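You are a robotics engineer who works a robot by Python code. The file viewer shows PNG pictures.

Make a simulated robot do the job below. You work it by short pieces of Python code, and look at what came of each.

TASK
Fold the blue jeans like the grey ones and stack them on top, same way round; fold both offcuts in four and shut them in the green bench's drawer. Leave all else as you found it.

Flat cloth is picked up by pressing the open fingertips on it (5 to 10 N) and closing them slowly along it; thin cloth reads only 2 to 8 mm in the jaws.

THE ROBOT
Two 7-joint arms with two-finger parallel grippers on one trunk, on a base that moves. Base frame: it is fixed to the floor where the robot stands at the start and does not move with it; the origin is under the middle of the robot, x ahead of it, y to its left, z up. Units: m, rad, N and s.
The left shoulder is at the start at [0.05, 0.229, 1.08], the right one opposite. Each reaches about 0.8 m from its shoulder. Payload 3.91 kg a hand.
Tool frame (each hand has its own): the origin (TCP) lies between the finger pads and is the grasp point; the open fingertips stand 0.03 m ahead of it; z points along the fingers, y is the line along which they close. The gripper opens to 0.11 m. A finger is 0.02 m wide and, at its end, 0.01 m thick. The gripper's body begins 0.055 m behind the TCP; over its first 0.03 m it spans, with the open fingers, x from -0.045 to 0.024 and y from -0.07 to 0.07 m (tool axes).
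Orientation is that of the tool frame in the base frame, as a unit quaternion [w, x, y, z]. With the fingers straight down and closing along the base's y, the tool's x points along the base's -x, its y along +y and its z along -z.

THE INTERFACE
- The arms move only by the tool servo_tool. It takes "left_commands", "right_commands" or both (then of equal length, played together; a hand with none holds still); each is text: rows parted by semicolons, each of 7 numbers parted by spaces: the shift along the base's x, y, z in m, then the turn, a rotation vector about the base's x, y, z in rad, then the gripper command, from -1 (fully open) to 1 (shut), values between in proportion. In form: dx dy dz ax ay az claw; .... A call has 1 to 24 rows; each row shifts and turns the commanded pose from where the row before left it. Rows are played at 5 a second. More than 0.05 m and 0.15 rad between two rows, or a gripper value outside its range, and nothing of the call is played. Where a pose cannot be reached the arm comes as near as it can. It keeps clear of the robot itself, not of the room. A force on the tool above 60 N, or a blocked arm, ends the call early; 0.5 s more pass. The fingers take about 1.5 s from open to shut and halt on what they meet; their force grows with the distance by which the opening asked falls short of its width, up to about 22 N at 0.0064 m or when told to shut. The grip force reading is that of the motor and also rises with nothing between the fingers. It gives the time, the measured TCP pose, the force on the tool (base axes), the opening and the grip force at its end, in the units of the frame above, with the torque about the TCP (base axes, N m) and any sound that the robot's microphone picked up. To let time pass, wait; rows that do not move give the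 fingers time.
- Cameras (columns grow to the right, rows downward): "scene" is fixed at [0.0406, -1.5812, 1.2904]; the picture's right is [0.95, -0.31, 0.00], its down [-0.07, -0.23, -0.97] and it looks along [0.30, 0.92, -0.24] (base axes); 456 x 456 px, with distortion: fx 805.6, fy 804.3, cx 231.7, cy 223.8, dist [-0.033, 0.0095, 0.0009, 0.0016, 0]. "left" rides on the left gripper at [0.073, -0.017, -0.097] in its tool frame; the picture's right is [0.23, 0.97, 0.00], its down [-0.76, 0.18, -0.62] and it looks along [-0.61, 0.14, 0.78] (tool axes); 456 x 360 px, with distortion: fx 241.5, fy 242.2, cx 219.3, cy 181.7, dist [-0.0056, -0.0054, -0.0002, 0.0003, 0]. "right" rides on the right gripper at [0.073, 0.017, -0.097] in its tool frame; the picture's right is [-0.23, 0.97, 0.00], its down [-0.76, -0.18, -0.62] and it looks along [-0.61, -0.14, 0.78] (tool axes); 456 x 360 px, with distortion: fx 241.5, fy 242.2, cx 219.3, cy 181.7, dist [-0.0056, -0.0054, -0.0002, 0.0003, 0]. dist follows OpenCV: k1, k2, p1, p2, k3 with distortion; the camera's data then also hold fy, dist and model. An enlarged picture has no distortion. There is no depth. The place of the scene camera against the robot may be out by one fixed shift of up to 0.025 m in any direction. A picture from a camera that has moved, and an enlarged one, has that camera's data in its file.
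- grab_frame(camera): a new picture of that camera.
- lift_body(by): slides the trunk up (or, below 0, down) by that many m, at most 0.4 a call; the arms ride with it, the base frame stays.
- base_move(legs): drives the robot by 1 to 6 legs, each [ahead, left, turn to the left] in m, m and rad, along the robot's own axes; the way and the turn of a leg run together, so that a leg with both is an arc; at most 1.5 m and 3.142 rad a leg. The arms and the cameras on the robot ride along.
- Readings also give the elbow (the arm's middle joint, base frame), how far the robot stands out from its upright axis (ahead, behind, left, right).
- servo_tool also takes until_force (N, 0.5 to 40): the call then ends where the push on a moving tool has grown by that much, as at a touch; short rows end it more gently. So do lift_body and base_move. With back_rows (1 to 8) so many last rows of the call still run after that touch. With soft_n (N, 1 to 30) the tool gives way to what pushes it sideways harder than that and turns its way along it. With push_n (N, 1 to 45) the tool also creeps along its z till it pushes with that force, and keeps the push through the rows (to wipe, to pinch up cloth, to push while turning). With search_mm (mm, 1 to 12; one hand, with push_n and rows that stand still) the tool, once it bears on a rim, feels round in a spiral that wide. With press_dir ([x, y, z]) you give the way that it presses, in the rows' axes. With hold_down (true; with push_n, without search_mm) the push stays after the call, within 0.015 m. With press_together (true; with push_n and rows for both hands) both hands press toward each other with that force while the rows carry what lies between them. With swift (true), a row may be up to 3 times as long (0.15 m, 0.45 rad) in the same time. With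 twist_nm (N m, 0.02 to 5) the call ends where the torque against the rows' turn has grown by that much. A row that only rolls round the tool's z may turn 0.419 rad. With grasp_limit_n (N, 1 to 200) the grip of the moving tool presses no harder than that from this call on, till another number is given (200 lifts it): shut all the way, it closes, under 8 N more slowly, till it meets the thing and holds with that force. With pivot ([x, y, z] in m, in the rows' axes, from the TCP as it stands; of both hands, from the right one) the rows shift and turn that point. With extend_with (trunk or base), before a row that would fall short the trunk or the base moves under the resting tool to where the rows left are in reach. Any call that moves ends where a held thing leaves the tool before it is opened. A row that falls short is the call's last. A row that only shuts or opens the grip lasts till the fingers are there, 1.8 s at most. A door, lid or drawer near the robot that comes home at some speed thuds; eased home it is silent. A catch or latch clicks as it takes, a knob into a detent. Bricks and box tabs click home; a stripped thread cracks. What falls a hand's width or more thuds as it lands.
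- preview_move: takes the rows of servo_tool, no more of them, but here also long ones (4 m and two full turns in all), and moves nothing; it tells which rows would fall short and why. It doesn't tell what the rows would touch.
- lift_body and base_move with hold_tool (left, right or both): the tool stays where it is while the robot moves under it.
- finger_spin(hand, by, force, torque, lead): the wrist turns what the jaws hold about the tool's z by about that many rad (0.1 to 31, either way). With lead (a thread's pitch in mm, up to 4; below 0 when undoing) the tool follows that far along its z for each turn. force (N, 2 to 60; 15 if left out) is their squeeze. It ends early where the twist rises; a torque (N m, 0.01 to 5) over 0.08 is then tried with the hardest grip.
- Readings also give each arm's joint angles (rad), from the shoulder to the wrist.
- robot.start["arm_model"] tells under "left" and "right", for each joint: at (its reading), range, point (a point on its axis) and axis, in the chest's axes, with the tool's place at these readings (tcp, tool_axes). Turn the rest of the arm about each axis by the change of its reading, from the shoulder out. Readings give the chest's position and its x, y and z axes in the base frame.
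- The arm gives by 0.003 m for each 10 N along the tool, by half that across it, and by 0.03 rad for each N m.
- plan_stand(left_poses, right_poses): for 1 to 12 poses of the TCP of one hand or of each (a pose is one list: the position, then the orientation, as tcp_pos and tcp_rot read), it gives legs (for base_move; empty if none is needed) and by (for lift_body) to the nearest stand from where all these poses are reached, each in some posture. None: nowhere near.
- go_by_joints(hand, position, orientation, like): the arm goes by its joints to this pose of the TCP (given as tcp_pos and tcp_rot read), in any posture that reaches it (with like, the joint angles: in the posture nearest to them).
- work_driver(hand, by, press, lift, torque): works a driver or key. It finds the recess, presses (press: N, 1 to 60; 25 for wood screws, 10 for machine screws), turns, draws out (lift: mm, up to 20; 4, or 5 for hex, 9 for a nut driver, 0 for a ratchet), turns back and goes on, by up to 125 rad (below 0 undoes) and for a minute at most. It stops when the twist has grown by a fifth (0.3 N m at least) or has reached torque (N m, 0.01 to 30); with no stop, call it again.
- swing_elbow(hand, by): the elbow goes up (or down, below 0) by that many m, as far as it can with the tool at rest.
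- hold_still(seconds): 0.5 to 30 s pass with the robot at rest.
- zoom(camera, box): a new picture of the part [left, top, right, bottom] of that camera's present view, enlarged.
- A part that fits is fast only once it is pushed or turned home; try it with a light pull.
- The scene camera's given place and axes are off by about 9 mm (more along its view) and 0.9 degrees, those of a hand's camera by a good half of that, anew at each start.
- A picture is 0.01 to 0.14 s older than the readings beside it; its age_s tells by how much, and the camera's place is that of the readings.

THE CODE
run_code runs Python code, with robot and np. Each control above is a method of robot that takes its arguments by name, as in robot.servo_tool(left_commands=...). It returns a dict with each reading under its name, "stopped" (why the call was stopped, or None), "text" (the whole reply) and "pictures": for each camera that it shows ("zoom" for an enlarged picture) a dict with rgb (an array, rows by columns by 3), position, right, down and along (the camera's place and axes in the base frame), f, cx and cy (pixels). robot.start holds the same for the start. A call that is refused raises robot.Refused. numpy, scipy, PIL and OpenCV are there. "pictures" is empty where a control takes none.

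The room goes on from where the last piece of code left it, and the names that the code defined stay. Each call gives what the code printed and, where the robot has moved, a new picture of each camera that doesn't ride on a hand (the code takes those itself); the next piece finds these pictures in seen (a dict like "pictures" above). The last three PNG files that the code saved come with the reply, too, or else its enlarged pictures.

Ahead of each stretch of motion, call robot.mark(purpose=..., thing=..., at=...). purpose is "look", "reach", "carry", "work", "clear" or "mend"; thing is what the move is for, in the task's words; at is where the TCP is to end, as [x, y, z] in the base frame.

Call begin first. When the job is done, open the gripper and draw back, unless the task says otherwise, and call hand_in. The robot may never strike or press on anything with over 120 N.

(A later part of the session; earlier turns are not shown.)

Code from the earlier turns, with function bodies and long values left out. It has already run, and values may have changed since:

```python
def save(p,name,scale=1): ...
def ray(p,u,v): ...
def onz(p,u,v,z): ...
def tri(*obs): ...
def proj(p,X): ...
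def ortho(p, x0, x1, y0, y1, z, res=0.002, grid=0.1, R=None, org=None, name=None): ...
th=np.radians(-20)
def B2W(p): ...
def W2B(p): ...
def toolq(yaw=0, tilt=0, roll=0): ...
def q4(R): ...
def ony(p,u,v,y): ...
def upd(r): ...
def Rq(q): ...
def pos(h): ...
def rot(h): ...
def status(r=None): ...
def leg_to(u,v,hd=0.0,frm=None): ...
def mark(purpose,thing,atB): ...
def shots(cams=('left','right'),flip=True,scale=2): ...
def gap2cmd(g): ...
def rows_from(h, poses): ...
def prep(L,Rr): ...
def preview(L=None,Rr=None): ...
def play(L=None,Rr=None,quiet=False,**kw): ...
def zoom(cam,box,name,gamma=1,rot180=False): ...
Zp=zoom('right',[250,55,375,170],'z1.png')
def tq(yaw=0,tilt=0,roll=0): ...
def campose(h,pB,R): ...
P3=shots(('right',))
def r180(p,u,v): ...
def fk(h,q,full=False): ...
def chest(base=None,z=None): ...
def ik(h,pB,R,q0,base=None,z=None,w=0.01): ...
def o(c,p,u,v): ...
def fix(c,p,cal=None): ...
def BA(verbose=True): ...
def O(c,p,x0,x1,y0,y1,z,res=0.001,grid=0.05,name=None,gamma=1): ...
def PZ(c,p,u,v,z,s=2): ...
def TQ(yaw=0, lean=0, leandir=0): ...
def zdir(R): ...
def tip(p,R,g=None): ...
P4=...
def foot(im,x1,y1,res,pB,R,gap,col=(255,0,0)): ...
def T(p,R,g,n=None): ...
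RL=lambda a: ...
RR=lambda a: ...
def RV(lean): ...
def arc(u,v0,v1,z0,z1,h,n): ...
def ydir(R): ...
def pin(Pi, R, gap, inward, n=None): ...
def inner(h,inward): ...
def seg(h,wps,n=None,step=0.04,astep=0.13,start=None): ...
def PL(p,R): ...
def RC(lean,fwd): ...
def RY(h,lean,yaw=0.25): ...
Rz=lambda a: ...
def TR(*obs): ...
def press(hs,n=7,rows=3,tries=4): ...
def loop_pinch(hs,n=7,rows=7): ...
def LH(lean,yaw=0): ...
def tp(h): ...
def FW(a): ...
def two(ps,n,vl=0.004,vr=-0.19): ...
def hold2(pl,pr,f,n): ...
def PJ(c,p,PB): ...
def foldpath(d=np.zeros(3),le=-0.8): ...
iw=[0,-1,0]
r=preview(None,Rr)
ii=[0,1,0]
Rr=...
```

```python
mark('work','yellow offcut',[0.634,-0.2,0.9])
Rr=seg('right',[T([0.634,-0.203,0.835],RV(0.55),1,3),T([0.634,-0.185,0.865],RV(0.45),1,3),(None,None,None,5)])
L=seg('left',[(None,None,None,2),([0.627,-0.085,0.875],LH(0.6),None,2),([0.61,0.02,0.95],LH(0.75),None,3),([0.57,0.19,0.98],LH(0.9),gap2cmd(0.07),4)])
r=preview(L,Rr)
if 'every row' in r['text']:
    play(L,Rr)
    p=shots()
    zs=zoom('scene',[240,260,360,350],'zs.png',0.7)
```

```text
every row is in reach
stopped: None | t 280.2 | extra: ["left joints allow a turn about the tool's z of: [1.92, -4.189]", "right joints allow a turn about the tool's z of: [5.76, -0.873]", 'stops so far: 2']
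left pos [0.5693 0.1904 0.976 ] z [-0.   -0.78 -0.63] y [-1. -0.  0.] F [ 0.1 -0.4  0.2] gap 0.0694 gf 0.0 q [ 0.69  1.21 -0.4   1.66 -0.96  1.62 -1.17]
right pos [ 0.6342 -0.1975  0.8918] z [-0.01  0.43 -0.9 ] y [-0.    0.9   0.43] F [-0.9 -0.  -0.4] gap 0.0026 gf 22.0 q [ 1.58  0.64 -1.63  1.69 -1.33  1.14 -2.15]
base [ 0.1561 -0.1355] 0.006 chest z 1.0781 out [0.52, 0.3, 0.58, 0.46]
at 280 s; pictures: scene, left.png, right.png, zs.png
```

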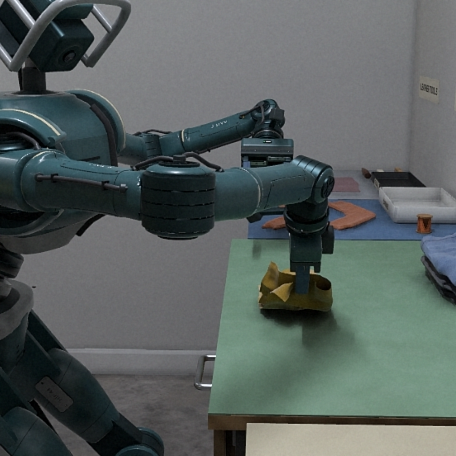

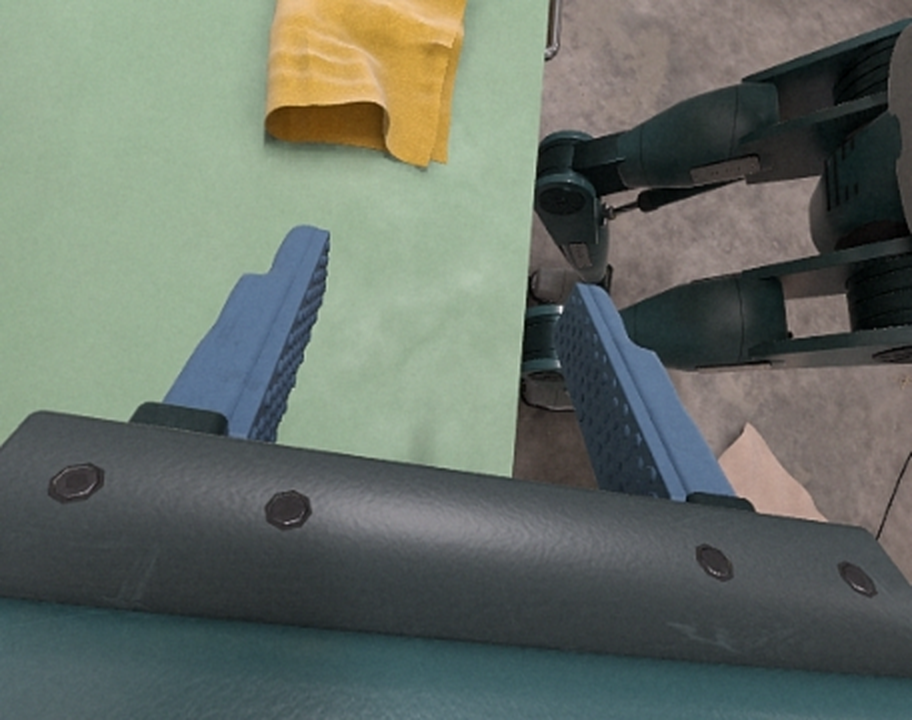

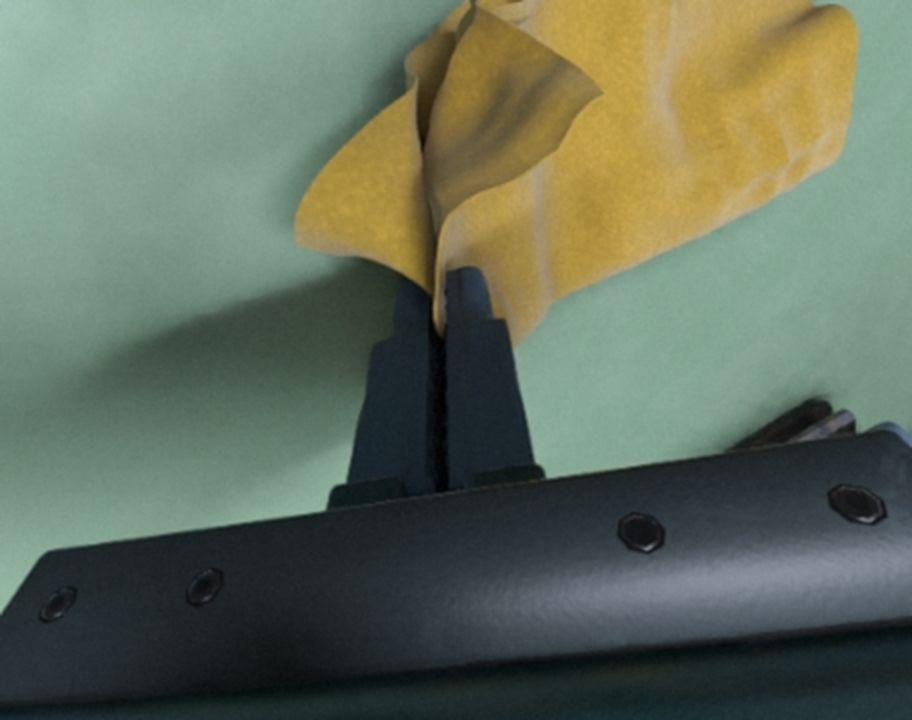

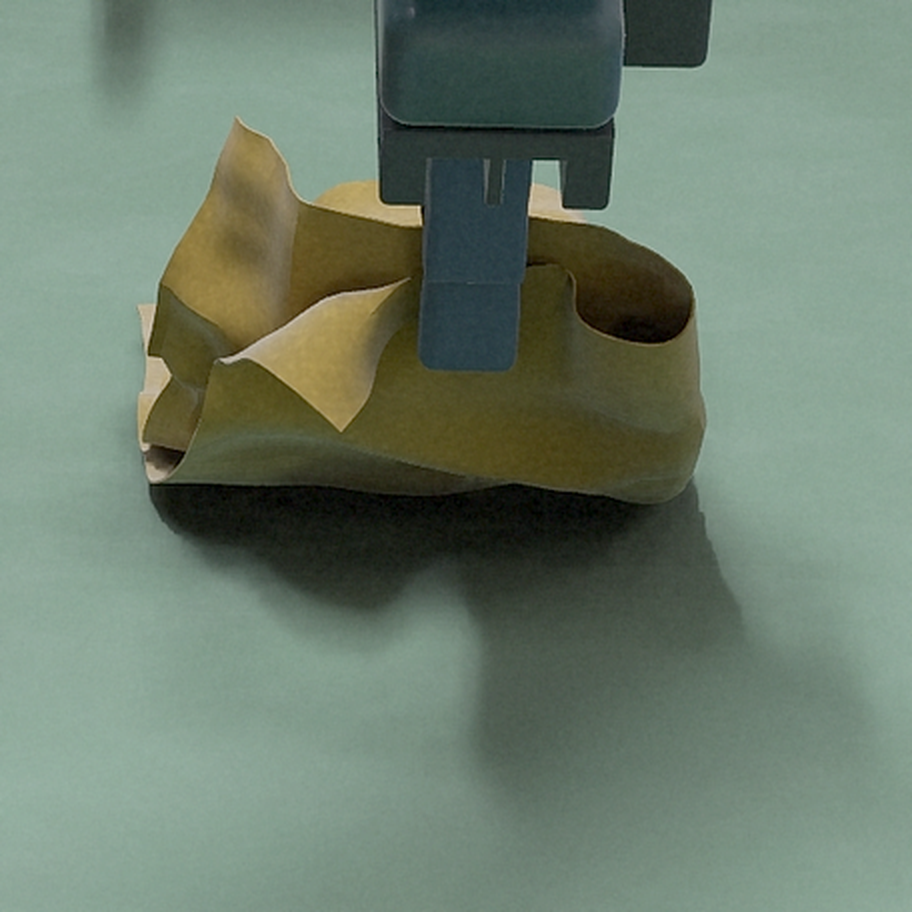

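```python
for px,z in [((447,163),0.805),((427,168),0.808),((385,150),0.808),((266,125),0.82),((380,102),0.84),((300,143),0.806)]:
    print(px,PZ('left',p['left'],*px,z))
mark('work','yellow offcut',pos('right'))
r=upd(robot.base_move(legs=[leg_to(0.235,0.005,0.0)],hold_tool='right'));status(r)
p=shots()
```

```text
(447, 163) [0.5572 0.0199 0.805 ]
(427, 168) [0.5701 0.029  0.808 ]
(385, 150) [0.599 0.023 0.808]
(266, 125) [0.6708 0.0331 0.82  ]
(380, 102) [0.6055 0.015  0.84  ]
(300, 143) [0.6524 0.0305 0.806 ]
stopped: None | t 284.0 | extra: ['stops so far: 2']
left pos [0.6505 0.3268 0.9759] z [-0.01 -0.78 -0.63] y [-1.    0.01  0.01] F [-0.2 -0.4  0. ] gap 0.0694 gf 0.1 q [ 0.69  1.21 -0.4   1.66 -0.97  1.61 -1.17]
right pos [ 0.6345 -0.1983  0.8918] z [-0.    0.43 -0.9 ] y [-0.    0.9   0.43] F [-0.7 -0.1 -0.4] gap 0.0026 gf 21.3 q [ 1.57  1.15 -1.62  2.03 -1.3   1.19 -2.33]
base [0.2319 0.0057] 0.004 chest z 1.08 out [0.48, 0.3, 0.58, 0.57]
at 284 s; pictures: scene, left.png, right.png
```

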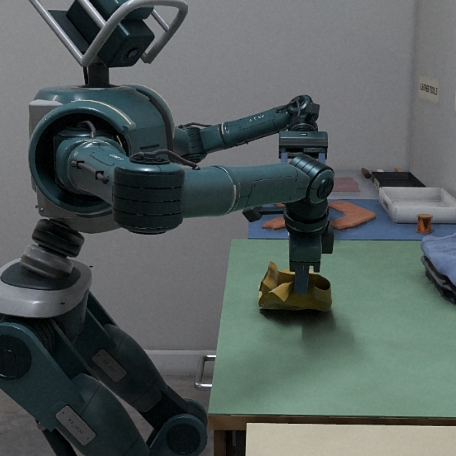

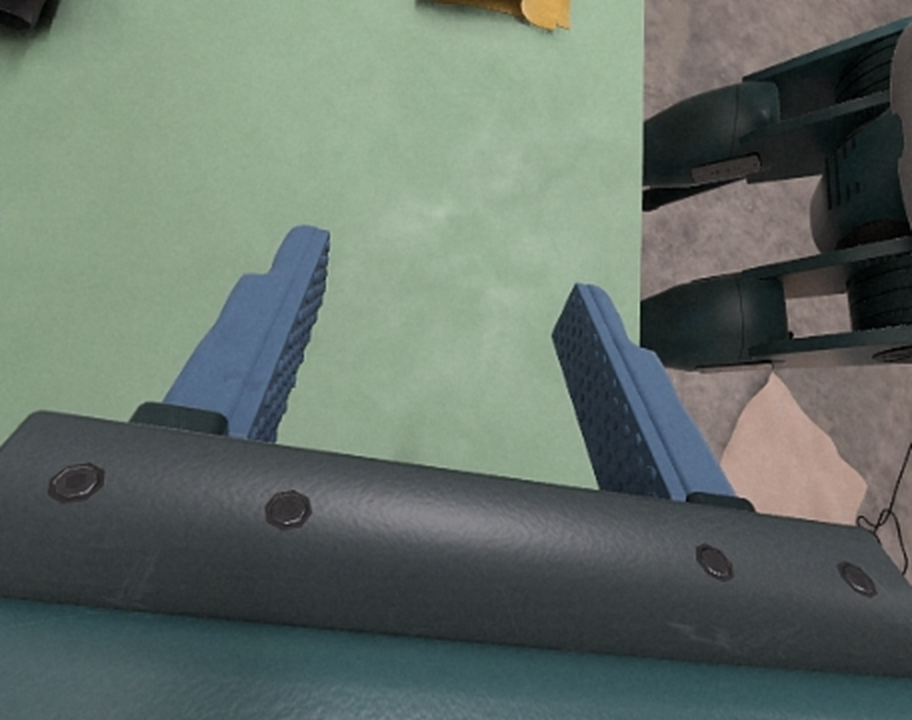

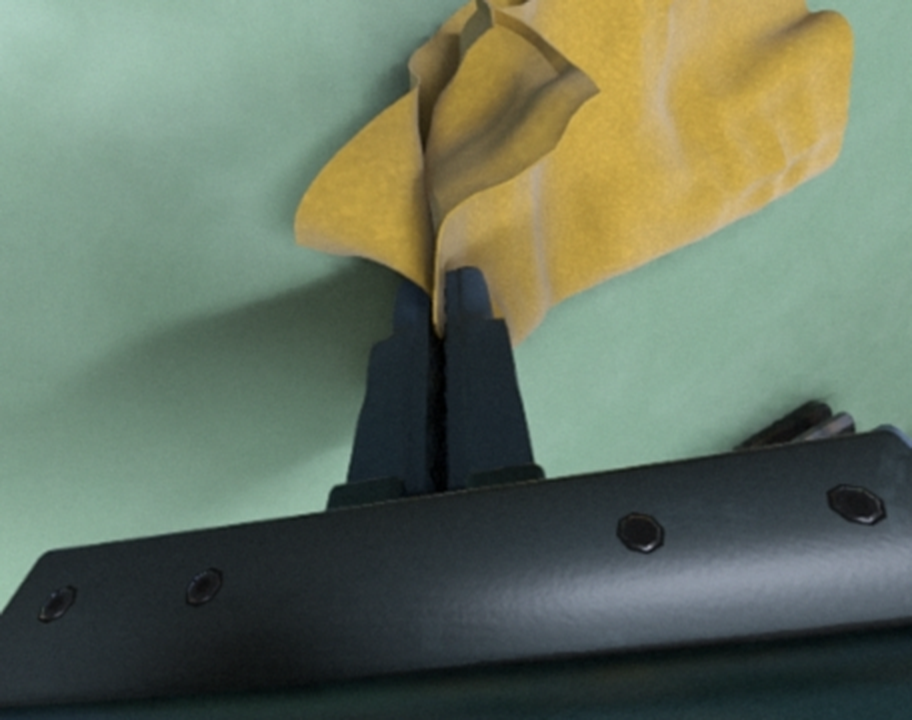

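```python
mark('work','yellow offcut',[0.622,0.02,0.885])
Rr=seg('right',[T([0.633,-0.155,0.888],RV(0.22),1,2),T([0.631,-0.115,0.898],RV(-0.05),1,2),T([0.628,-0.07,0.897],RV(-0.33),1,2),T([0.625,-0.03,0.885],RV(-0.6),1,2),T([0.622,-0.002,0.865],RV(-0.85),1,2)])
r=preview(None,Rr)
if 'every row' in r['text']:
    play(None,Rr)
    p=shots()
    zs=zoom('scene',[240,250,360,340],'zs.png',0.7)
```

```text
every row is in reach
stopped: None | t 286.5 | extra: ["right joints allow a turn about the tool's z of: [4.712, -1.222]", 'stops so far: 2']
left pos [0.6505 0.3268 0.9759] z [-0.01 -0.78 -0.63] y [-1.    0.01  0.01] F [ 0.1 -0.5  0. ] gap 0.0694 gf 0.2 q [ 0.69  1.21 -0.4   1.66 -0.97  1.61 -1.17]
right pos [0.6223 0.0205 0.8842] z [ 0.   -0.75 -0.66] y [ 0.    0.66 -0.75] F [-0.4 -0.1 -2.3] gap 0.0026 gf 22.2 q [ 1.82 -0.35 -2.11  1.25 -1.22  1.93 -1.71]
base [0.2319 0.0058] 0.004 chest z 1.0803 out [0.48, 0.3, 0.58, 0.3]
at 287 s; pictures: scene, left.png, right.png, zs.png
```

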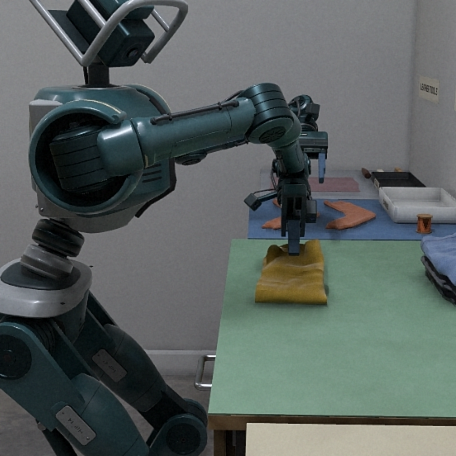

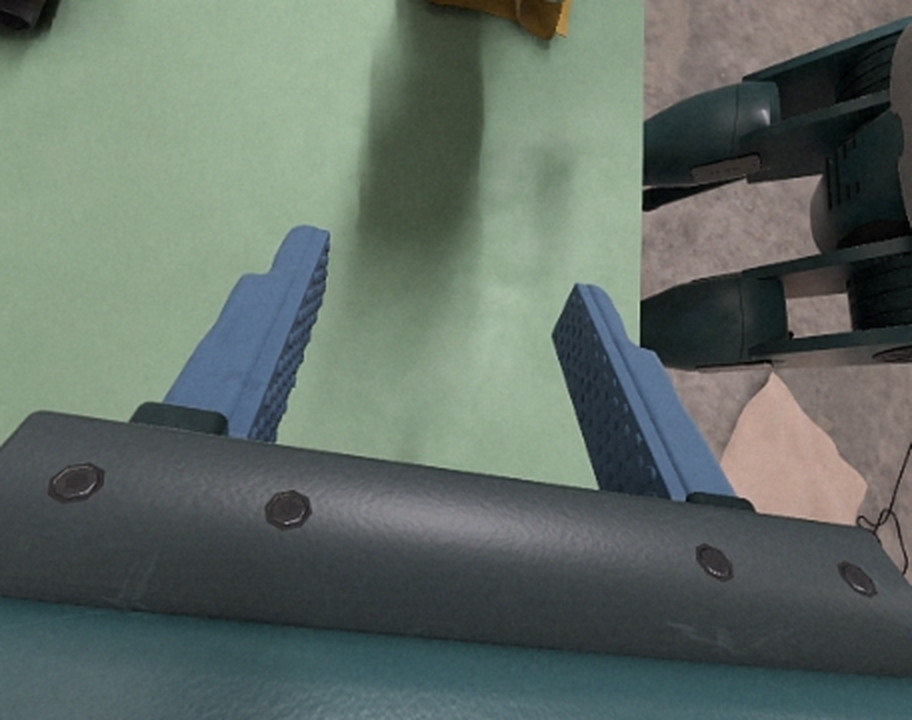

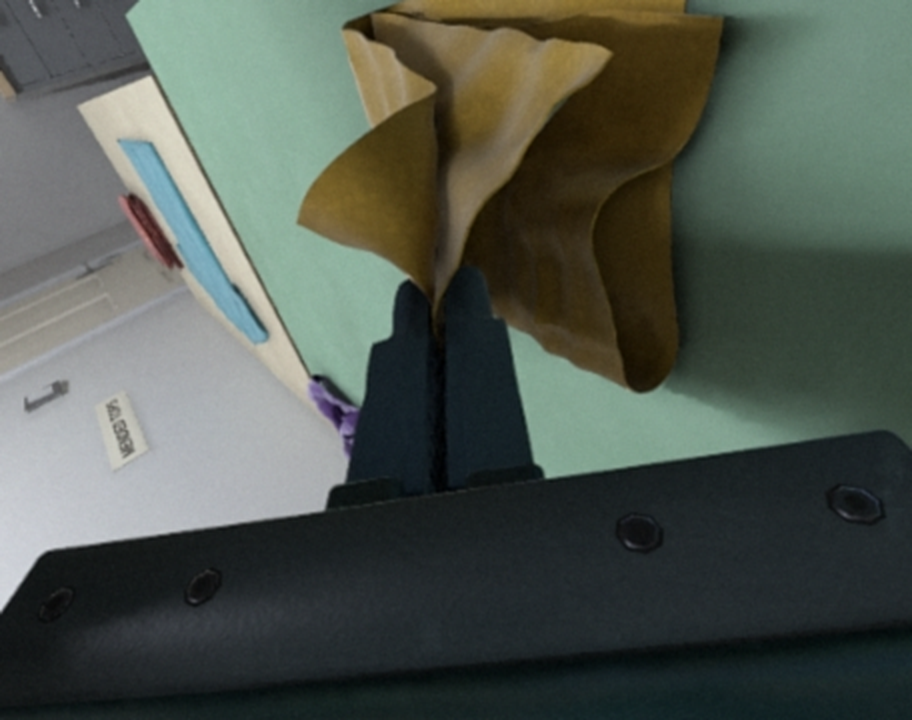

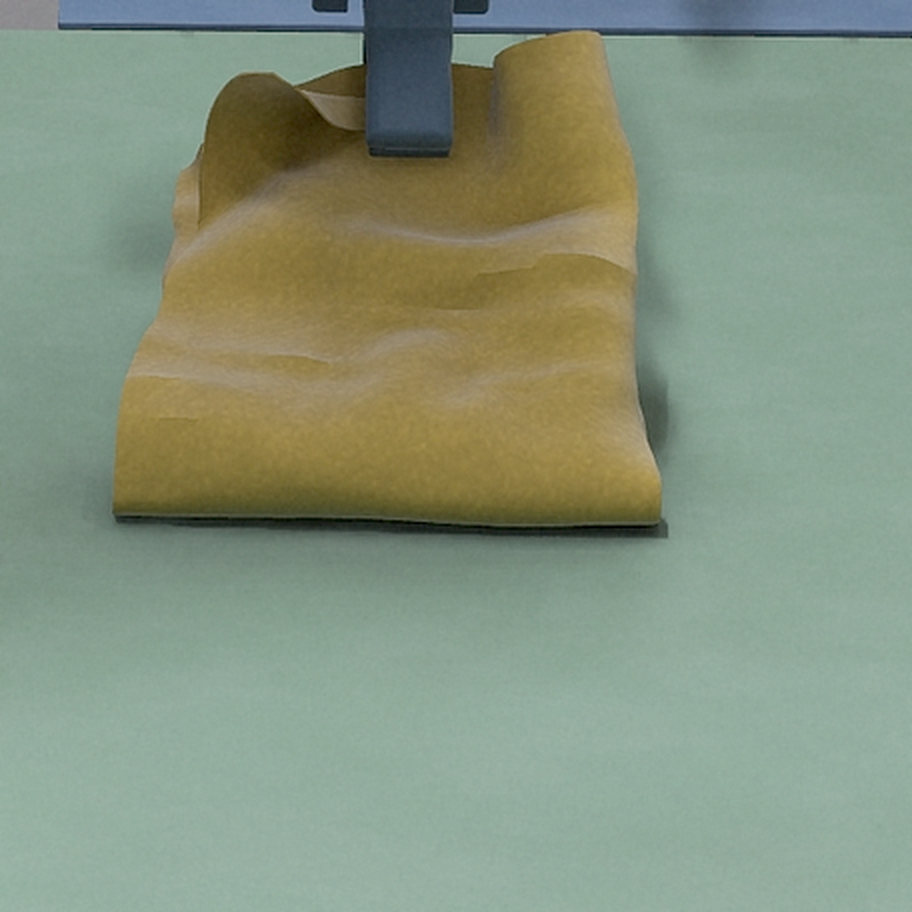

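```python
for px,z in [((724,17),0.807),((672,165),0.806),((678,340),0.806),((640,392),0.82),((595,230),0.84),((345,30),0.808)]:
    print(px,PZ('right',p['right'],*px,z))
for px,z in [((567,37),0.805),((547,40),0.807),((440,5),0.806)]:
    print(px,PZ('left',p['left'],*px,z))
print(TR(('right',p['right'],345,30),('scene',zs,114,515)))
print(TR(('right',p['right'],299,222),('scene',zs,335,128)))
print([PZ('right',p['right'],612,55,z) for z in (0.82,0.835,0.85)])
print(PZ('scene',zs,114,517,0.805),PZ('scene',zs,660,524,0.805))
```

```text
(724, 17) [0.5714 0.043  0.807 ]
(672, 165) [0.6048 0.0328 0.806 ]
(678, 340) [0.6627 0.039  0.806 ]
(640, 392) [0.6786 0.0342 0.82  ]
(595, 230) [0.6088 0.0317 0.84  ]
(345, 30) [ 0.5584 -0.1116  0.808 ]
(567, 37) [0.56   0.0288 0.805 ]
(547, 40) [0.576  0.0388 0.807 ]
(440, 5) [0.658  0.0326 0.806 ]
(array([ 0.5561, -0.1076,  0.8104]), [0.0022, 0.0022])
(array([ 0.6012, -0.042 ,  0.886 ]), [0.0025, 0.0025])
[array([0.5745, 0.0236, 0.82  ]), array([0.5716, 0.0336, 0.835 ]), array([0.5688, 0.0436, 0.85  ])]
[ 0.5537 -0.0933  0.805 ] [ 0.6819 -0.0854  0.805 ]
at 287 s; pictures: none, as the robot has not moved
```

```python
mark('work','yellow offcut',[0.623,0.037,0.85])
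lw=[0,1,-1]  # direction to the lower finger
Rr=seg('right',[T([0.623,0.010,0.845],RV(-0.95),1,2),T([0.623,0.013,0.830],RV(-1.0),1,2),(None,None,None,1),pin([0.623,0.014,0.828],RV(-1.0),0.028,lw,3)])
R2=seg('right',[pin([0.623,0.034,0.829],RV(-0.85),0.028,lw,2),pin([0.623,0.055,0.84],RV(-0.65),0.028,lw,2),T([0.62,0.06,0.90],RV(-0.3),gap2cmd(0.04),3)],start=Rr[-1])
r=preview(None,Rr+R2)
if 'every row' in r['text']:
    play(None,Rr)
    mark('clear','yellow offcut',[0.62,0.07,0.93])
    play(None,R2)
    p=shots()
    zs=zoom('scene',[240,250,360,340],'zs.png',0.7)
```

```text
right hand would fall short: row 2, 3, 4 (row 2: joint 2, 6 at its end (1 is at the shoulder); short by 0.007 m and 0.035 rad; another posture of the arm reaches the last pose; with extend_with the robot looks for a place from which the rows are in reach)
at 287 s; pictures: scene
```

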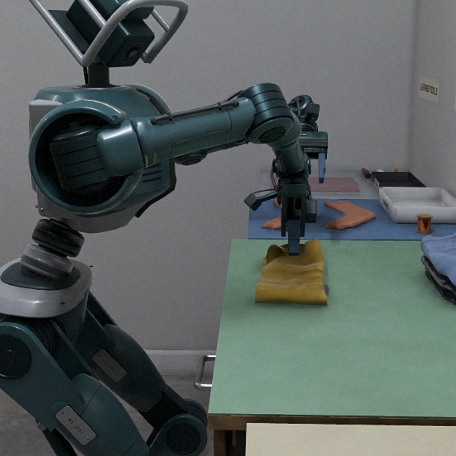

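```python
Rr=seg('right',[T([0.623,0.010,0.845],RV(-0.85),1,2),T([0.623,0.014,0.828],RV(-0.87),1,2),(None,None,None,1),pin([0.623,0.015,0.826],RV(-0.87),0.028,lw,3)])
R2=seg('right',[pin([0.623,0.034,0.827],RV(-0.72),0.028,lw,2),pin([0.623,0.056,0.838],RV(-0.55),0.028,lw,2),T([0.62,0.06,0.90],RV(-0.3),gap2cmd(0.04),3)],start=Rr[-1])
r=preview(None,Rr+R2)
if 'every row' in r['text']:
    play(None,Rr)
    mark('clear','yellow offcut',[0.62,0.07,0.93])
    play(None,R2)
    p=shots()
    zs=zoom('scene',[240,250,360,340],'zs.png',0.7)
```

```text
every row is in reach
stopped: None | t 288.6 | extra: ["right joints allow a turn about the tool's z of: [4.712, -1.222]", 'stops so far: 2']
left pos [0.6506 0.327  0.9757] z [-0.01 -0.78 -0.63] y [-1.    0.01  0.01] F [-0.1 -0.5  0.4] gap 0.0694 gf 0.0 q [ 0.68  1.21 -0.4   1.66 -0.97  1.61 -1.17]
right pos [0.6234 0.0289 0.8567] z [-0.   -0.76 -0.64] y [ 0.    0.64 -0.76] F [ 0.2 -0.2 -2.3] gap 0.0285 gf 0.1 q [ 1.7  -0.38 -2.09  1.16 -1.32  1.97 -1.71]
base [0.2319 0.0058] 0.004 chest z 1.0803 out [0.48, 0.3, 0.58, 0.3]
stopped: None | t 290.5 | extra: ["right joints allow a turn about the tool's z of: [4.538, -1.396]", 'stops so far: 2']
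left pos [0.6505 0.3271 0.9756] z [-0.01 -0.78 -0.63] y [-1.    0.01  0.01] F [-0.3 -0.2  0.3] gap 0.0694 gf 0.0 q [ 0.68  1.21 -0.4   1.66 -0.97  1.61 -1.17]
right pos [0.6194 0.0698 0.929 ] z [ 0.   -0.29 -0.96] y [-0.01  0.96 -0.3 ] F [ 0.1  0.  -1.2] gap 0.0403 gf 0.1 q [ 1.84 -0.11 -1.76  1.45 -1.3   1.69 -1.64]
base [0.2319 0.0058] 0.004 chest z 1.0803 out [0.48, 0.3, 0.58, 0.3]
at 290 s; pictures: scene, left.png, right.png, zs.png
```

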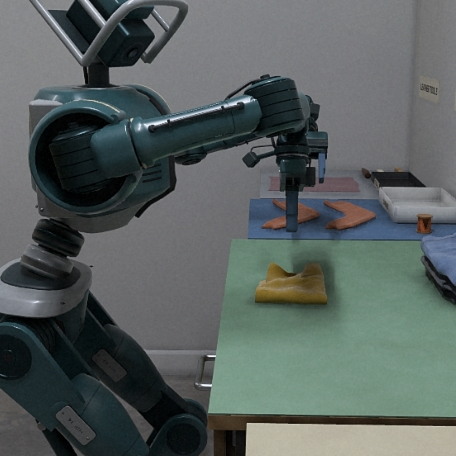

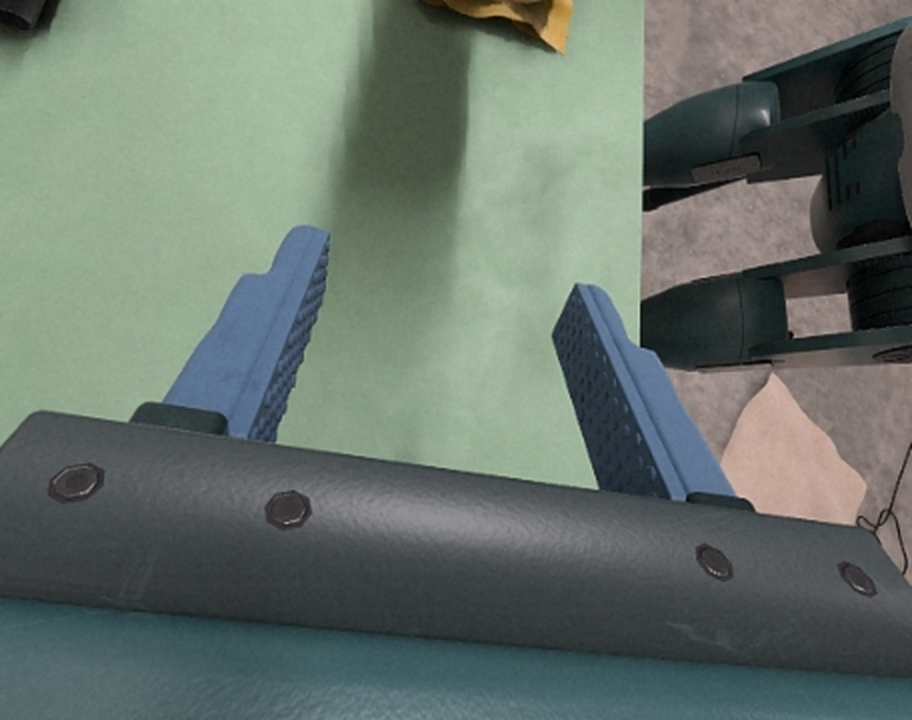

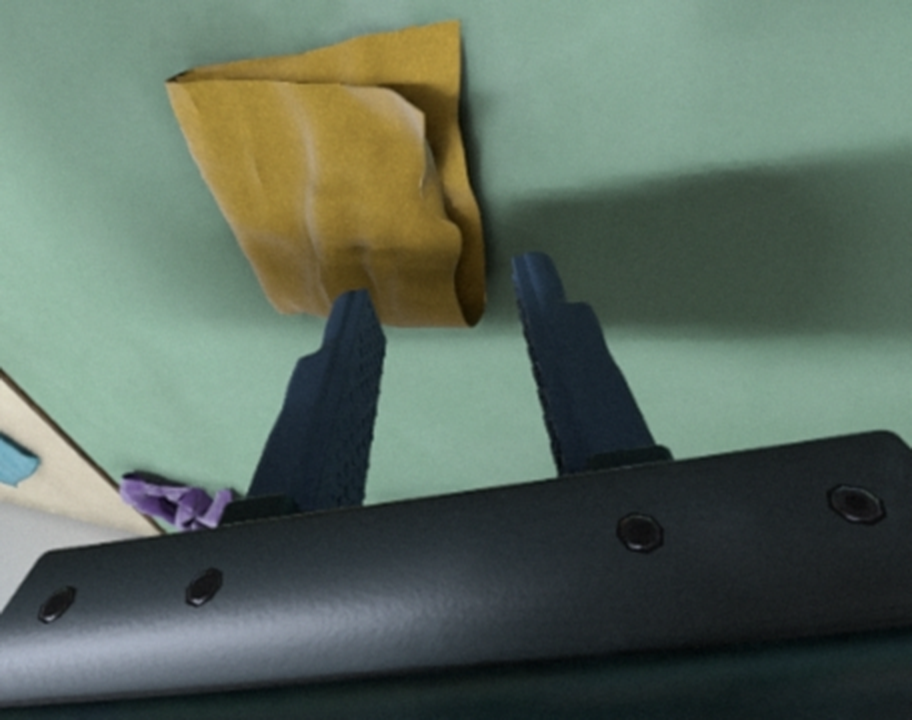

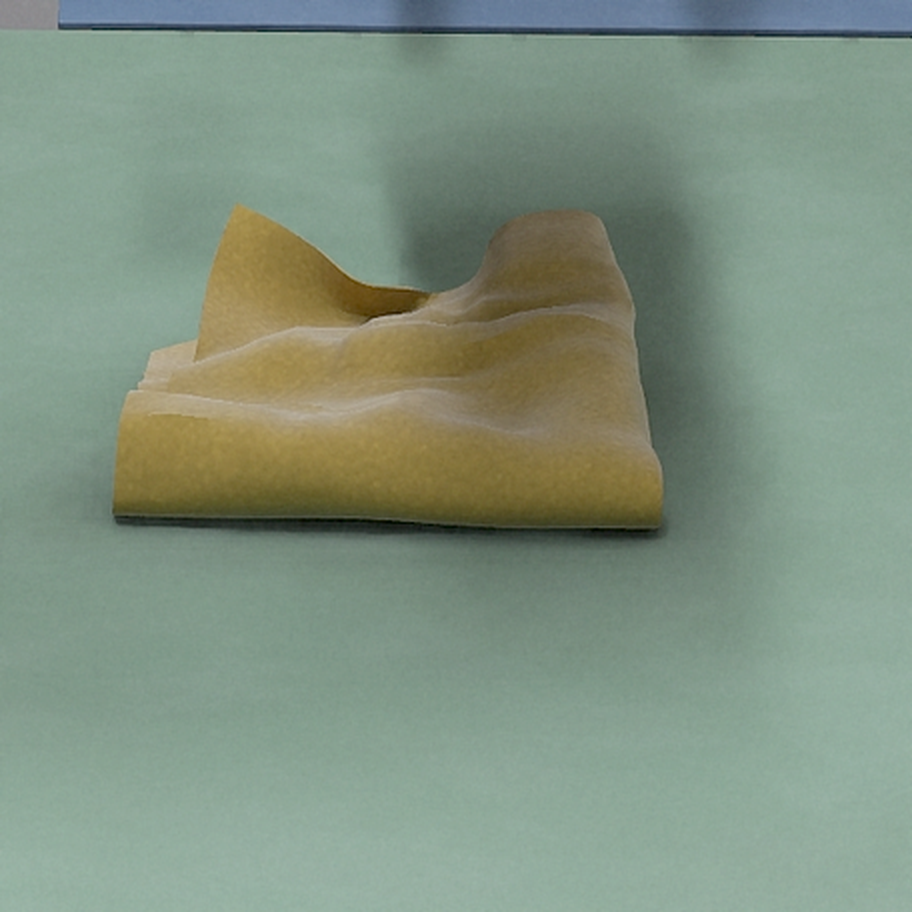

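```python
z1=zoom('right',[70,0,270,170],'z1.png',0.7)
im=O('right',p['right'],0.5,0.75,-0.16,0.12,0.82,res=0.0004,grid=0.02,name='o1.png',gamma=0.7)
print(TR(('right',p['right'],425,118),('scene',zs,238,205)))
print(TR(('right',p['right'],458,20),('left',p['left'],563,53)))
print(PZ('scene',zs,570,210,0.85))
```

```text
(array([0.5826, 0.043 , 0.8436]), [0.0017, 0.0017])
(array([0.5622, 0.0492, 0.8083]), [0.0015, 0.0015])
[0.6641 0.0239 0.85  ]
at 290 s; pictures: z1.png, o1.png
```

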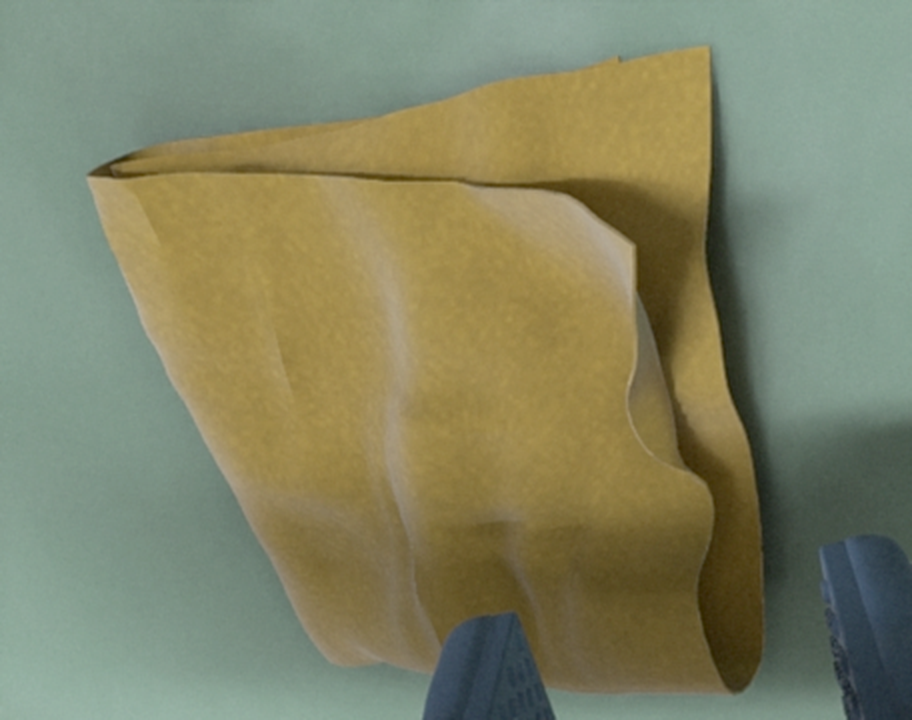

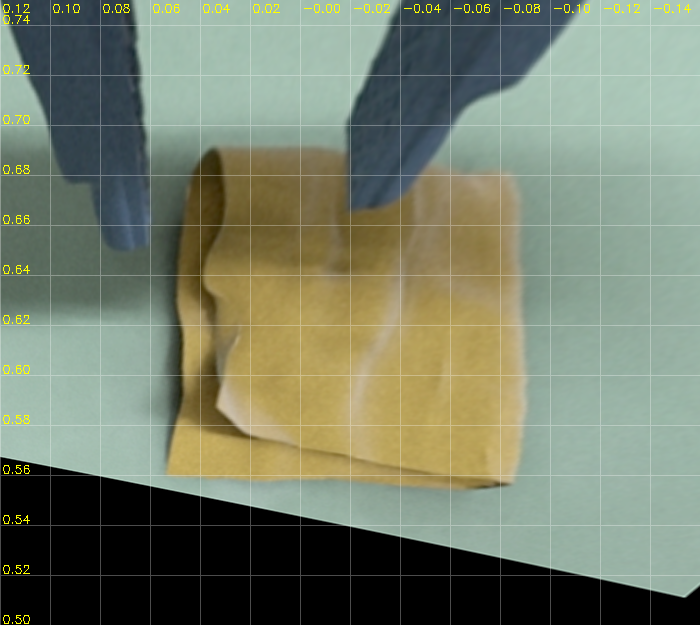

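```python
mark('work','yellow offcut',[0.622,0.03,0.84])
Rp=TQ(-1.571)
gg=gap2cmd(0.066)
Rr=seg('right',[T([0.622,0.015,0.875],TQ(-1.3),gg,9),T([0.622,0.012,0.845],Rp,gg,2),T([0.622,0.027,0.818],Rp,gg,2),T([0.622,0.029,0.813],Rp,gg,1)])
r=preview(None,Rr)
if 'every row' in r['text']:
    play(None,Rr)
    press(['right'],7,rows=4,tries=2)
    p=shots(['right'])
    zs=zoom('scene',[240,250,360,340],'zs.png',0.7)
```

```text
every row is in reach
stopped: None | t 293.9 | extra: ["right joints allow a turn about the tool's z of: [3.142, -2.967]", 'stops so far: 2']
left pos [0.6505 0.3269 0.9758] z [-0.01 -0.78 -0.63] y [-1.    0.01  0.01] F [-0.2 -0.2  0.1] gap 0.0694 gf 0.0 q [ 0.69  1.21 -0.4   1.66 -0.97  1.61 -1.17]
right pos [0.6226 0.029  0.8421] z [-0.  0. -1.] y [ 1. -0. -0.] F [-0.1 -0.1 -0.5] gap 0.0662 gf 0.0 q [ 1.79  0.15 -1.95  1.74 -1.4   1.2  -0.05]
base [0.2319 0.0058] 0.004 chest z 1.0794 out [0.48, 0.3, 0.58, 0.32]
right pressed [0.6229 0.029  0.8354] F [-0.3 -1.7 10.2] T [-0.067 -0.109  0.03 ]
at 295 s; pictures: scene, right.png, zs.png
```

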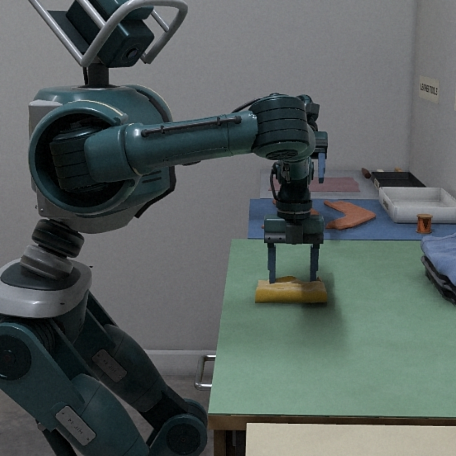

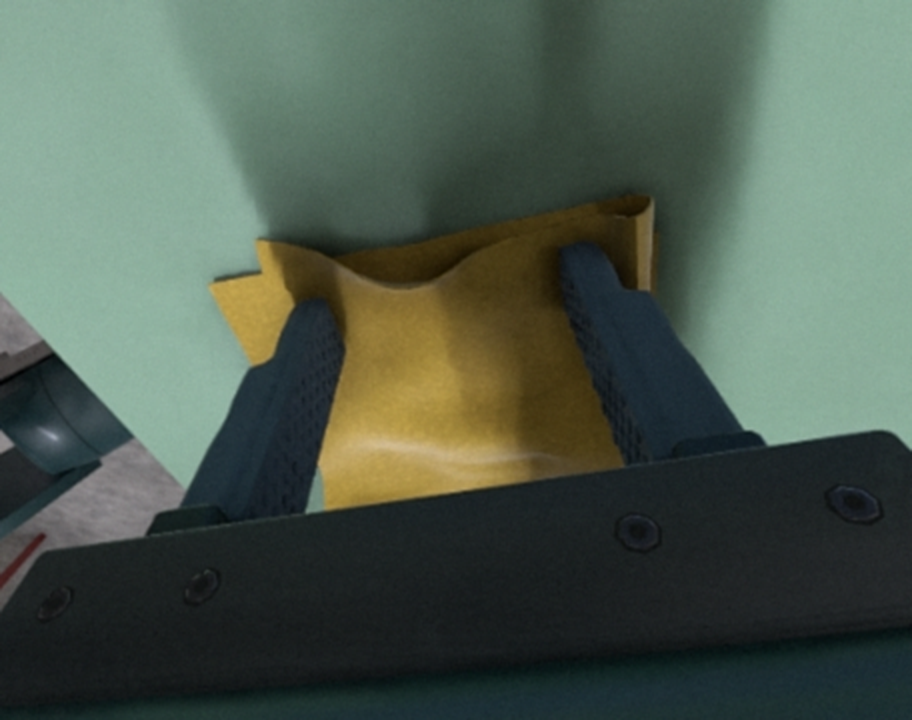

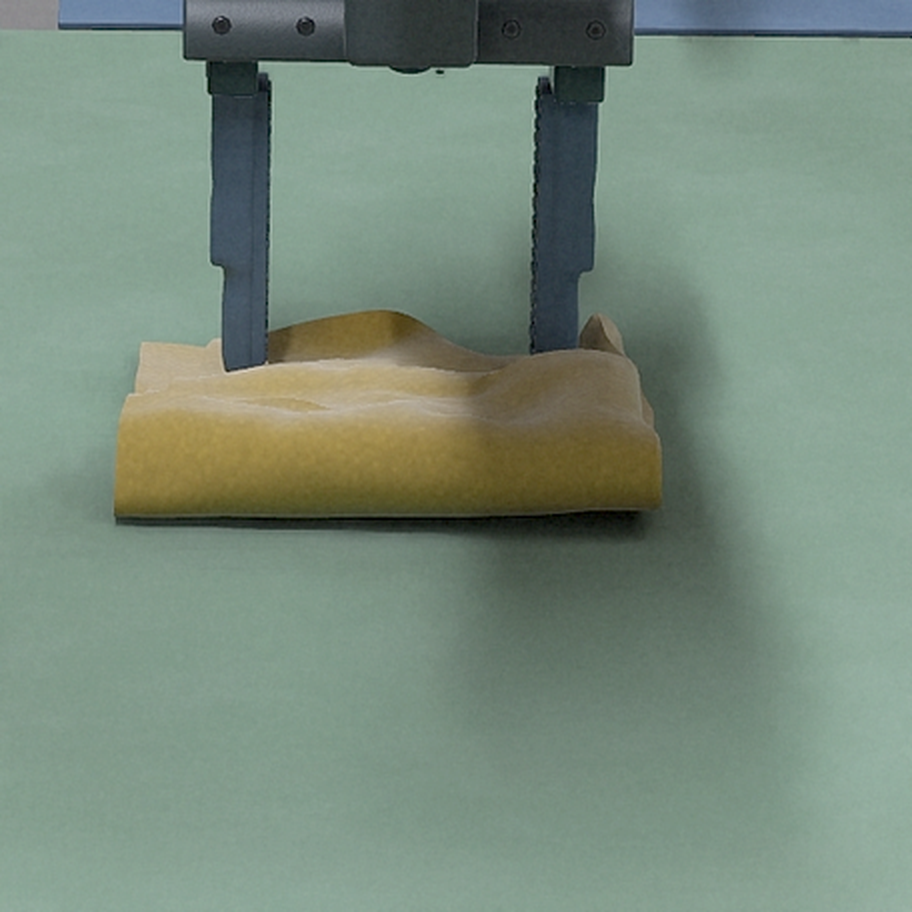

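```python
import os,glob
print(sorted(glob.glob('*.png')))
found=[]
def scan(name,o,depth=0):
    if isinstance(o,dict):
        if 'rgb' in o and 'position' in o:
            try:
                x,z=proj(o,B2W([0.97,-0.34,0.82]));H,W_=o['rgb'].shape[:2]
                if z[0]>0 and 0<x[0,0]<W_ and 0<x[0,1]<H:
                    c=o['rgb'][int(x[0,1]),int(x[0,0])];found.append((name,o));print(name,x.round(),z.round(2),c,W2B(o['position']).round(2),round(o['f']))
            except Exception as e: pass
        elif depth<2:
            for k,v in list(o.items()): scan(name+'.'+str(k),v,depth+1)
for k,v in list(globals().items()):
    if not k.startswith('__'): scan(k,v)
```

```text
['a.png', 'left.png', 'o1.png', 'o2.png', 'o3.png', 'right.png', 'scene.png', 'z0.png', 'z1.png', 'z2.png', 'z3.png', 'z4.png', 'z5.png', 'zs.png']
pics.right [[163. 318.]] [0.55] [52 57 62] [ 0.38 -0.28  1.06] 242
c [[36. 76.]] [0.44] [157 183 155] [0.67 0.13 1.02] 242
S.pictures.right [[163. 318.]] [0.55] [54 59 64] [ 0.38 -0.28  1.06] 242
P1.left [[ 32. 225.]] [0.46] [44 51 52] [ 0.55 -0.07  1.13] 242
P1.right [[318. 279.]] [0.45] [71 79 86] [ 0.52 -0.41  1.06] 242
P2.right [[320. 110.]] [0.52] [118 103 146] [ 0.53 -0.41  1.19] 242
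Zp [[250. 173.]] [0.52] [103  92 133] [ 0.53 -0.41  1.19] 753
P3.right [[26. 80.]] [0.18] [125 111 153] [ 0.78 -0.37  0.97] 242
Zg5 [[102. 176.]] [0.18] [103  92 128] [ 0.78 -0.37  0.97] 517
R0_ [[163. 318.]] [0.55] [52 57 62] [ 0.38 -0.28  1.06] 242
L1 [[ 32. 225.]] [0.46] [44 51 52] [ 0.55 -0.07  1.13] 242
R1 [[318. 279.]] [0.45] [71 79 86] [ 0.52 -0.41  1.06] 242
R3 [[26. 80.]] [0.18] [125 111 153] [ 0.78 -0.37  0.97] 242
P4.right [[366.  95.]] [0.18] [ 88  72 114] [ 0.88 -0.26  1.  ] 242
P5.right [[413. 101.]] [0.11] [ 80  65 101] [ 0.89 -0.28  0.93] 242
P7.right [[384.  27.]] [0.21] [113  86 150] [ 0.79 -0.28  1.04] 242
P12.right [[292. 324.]] [0.43] [39 46 49] [ 0.49 -0.36  1.  ] 242
P13.right [[178. 266.]] [0.57] [20 23 24] [0.5  0.03 0.91] 242
P15.left [[ 60. 271.]] [0.45] [142 143 148] [ 0.5  -0.14  1.07] 242
P19.right [[125. 325.]] [0.33] [42 50 55] [ 0.65 -0.18  1.02] 242
P21.left [[  5. 104.]] [0.4] [125 100 138] [0.63 0.08 0.93] 242
P22.left [[80. 98.]] [0.48] [141 110 154] [0.63 0.09 0.99] 242
P24.right [[228. 175.]] [0.07] [21 26 38] [ 0.89 -0.12  0.97] 242
P25.right [[109. 221.]] [0.37] [29 40 52] [ 0.79 -0.13  1.12] 242
Zp2 [[233. 168.]] [0.37] [23 32 41] [ 0.79 -0.13  1.12] 588
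LP [[ 60. 271.]] [0.45] [142 143 148] [ 0.5  -0.14  1.07] 242
P30.right [[208. 249.]] [0.55] [75 69 95] [ 0.52 -0.22  1.16] 242
P33.right [[454. 206.]] [0.27] [136 122 167] [ 0.76 -0.1   1.01] 242
P34.right [[ 45. 225.]] [0.08] [211 180 103] [ 0.8  -0.08  0.93] 242
P35.right [[449. 172.]] [0.27] [124 106 155] [ 0.76 -0.13  1.03] 242
P36.right [[ 76. 342.]] [0.3] [40 45 48] [ 0.68 -0.09  0.93] 242
P37.right [[332. 116.]] [0.52] [110  97 135] [ 0.66 -0.08  1.25] 242
P38.right [[191. 144.]] [0.59] [141 116  58] [ 0.58 -0.2   1.25] 242
P39.left [[21. 57.]] [0.39] [183 158 192] [0.73 0.08 1.09] 242
P39.right [[145. 128.]] [0.57] [ 84  70 112] [ 0.56 -0.24  1.26] 242
P40.right [[145. 128.]] [0.57] [ 82  69 109] [ 0.56 -0.24  1.26] 242
P41.right [[163. 188.]] [0.58] [ 91  76 117] [ 0.57 -0.19  1.24] 242
P42.right [[135. 344.]] [0.27] [14 21 23] [ 0.69 -0.19  0.96] 242
P43.right [[175. 278.]] [0.47] [28 33 35] [ 0.56 -0.15  1.07] 242
P45.right [[366. 113.]] [0.38] [64 56 83] [ 0.58 -0.14  0.96] 242
P47.left [[88. 33.]] [0.13] [164 187 160] [ 0.65 -0.09  1.03] 242
P47.right [[223. 307.]] [0.43] [57 65 70] [ 0.54 -0.31  1.04] 242
P48.right [[224. 307.]] [0.43] [52 61 65] [ 0.54 -0.31  1.04] 242
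at 295 s; pictures: none, as the robot has not moved
```

```python
a=O('right',P3['right'],0.86,1.11,-0.50,-0.22,0.815,res=0.0004,grid=0.02,name='o1.png',gamma=0.7)
a=O('right',Zp,0.86,1.11,-0.50,-0.22,0.815,res=0.0004,grid=0.02,name='o2.png',gamma=0.7)
a=O('right',P4['right'],0.86,1.11,-0.50,-0.22,0.815,res=0.0004,grid=0.02,name='o3.png',gamma=0.7)
```

```text
at 295 s; pictures: o1.png, o2.png, o3.png
```

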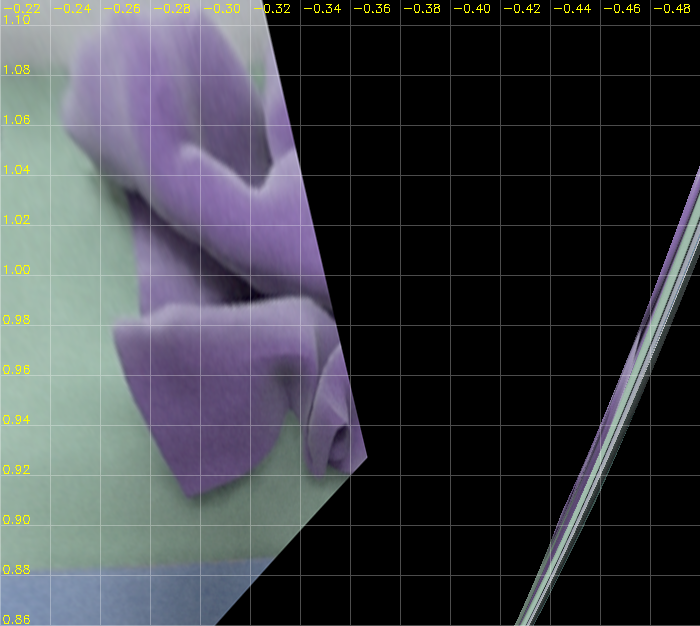

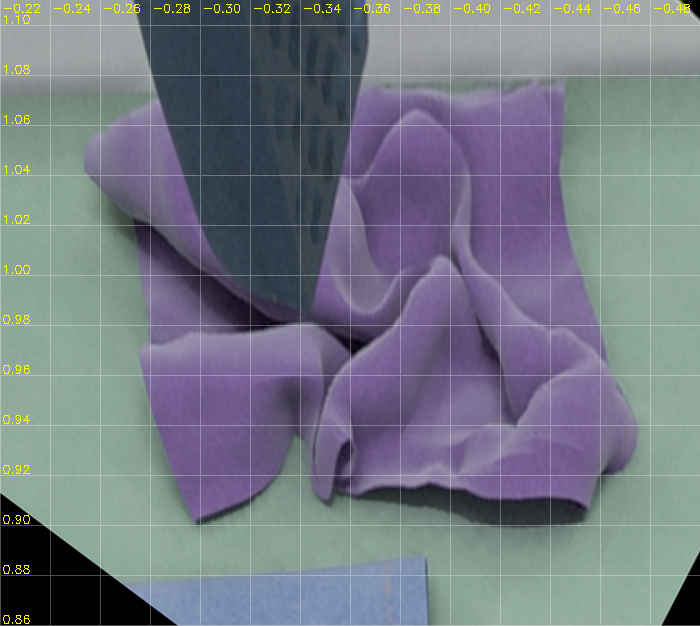

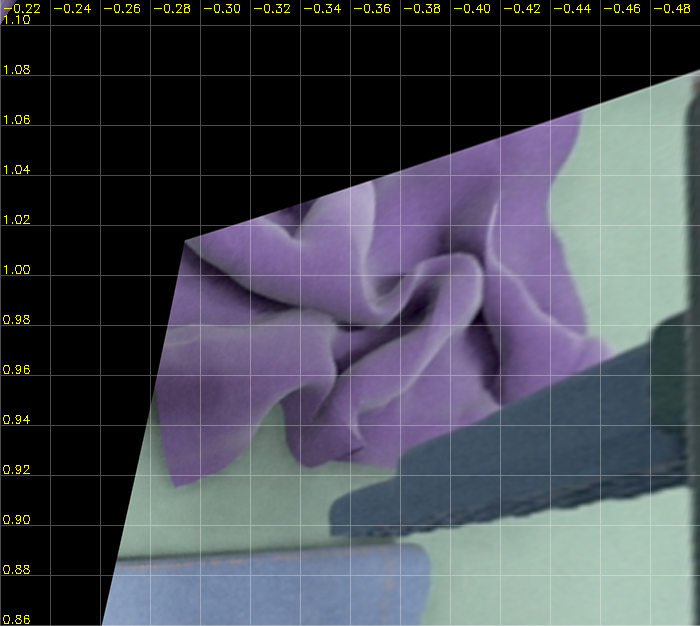

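```python
def RF(h,lean,toe=0.4):
    s=1 if h=='left' else -1
    return Rz(-s*toe)*FW(lean)*tq(s*1.571)
d=np.array([0.2319-0.185,0.0058+0.30,0])
g5=gap2cmd(0.06)
Rr=seg('right',[(pos('right')+[0,0,0.05],None,None,2),T(np.array([0.76,-0.47,0.93])+d,RF('right',0.65),g5,7)])
L=seg('left',[(None,None,None,2),T(np.array([0.76,-0.21,0.95])+d,RF('left',0.65),g5,7)])
r=preview(L,Rr)
if 'every row' in r['text']:
    mark('reach','purple offcut',[0.75,-0.47,0.95])
    play(L,Rr,quiet=True)
    l1=leg_to(0.185,-0.10);l2=leg_to(0.185,-0.30,frm=(*B2W([0.185,-0.10,0])[:2],th))
    r=upd(robot.base_move(legs=[l1,l2]));status(r)
    p=shots();PA=p
```

```text
every row is in reach
stopped: None | t 301.2 | extra: ['stops so far: 2']
left pos [ 0.7429 -0.2008  0.9746] z [ 0.55 -0.23 -0.8 ] y [-0.74  0.31 -0.6 ] F [-0.5 -0.8  0.2] gap 0.0595 gf 0.1 q [ 1.23  0.54 -0.98  1.78 -2.2   1.51 -0.94]
right pos [ 0.7424 -0.4756  0.9503] z [ 0.55  0.24 -0.8 ] y [0.73 0.31 0.6 ] F [-0.4 -2.9 -1.9] gap 0.0603 gf 0.0 q [ 1.94  0.85 -1.97  1.84 -1.78  0.86 -0.86]
base [ 0.1877 -0.2934] 0.002 chest z 1.0803 out [0.6, 0.3, 0.44, 0.52]
at 301 s; pictures: scene, left.png, right.png
```

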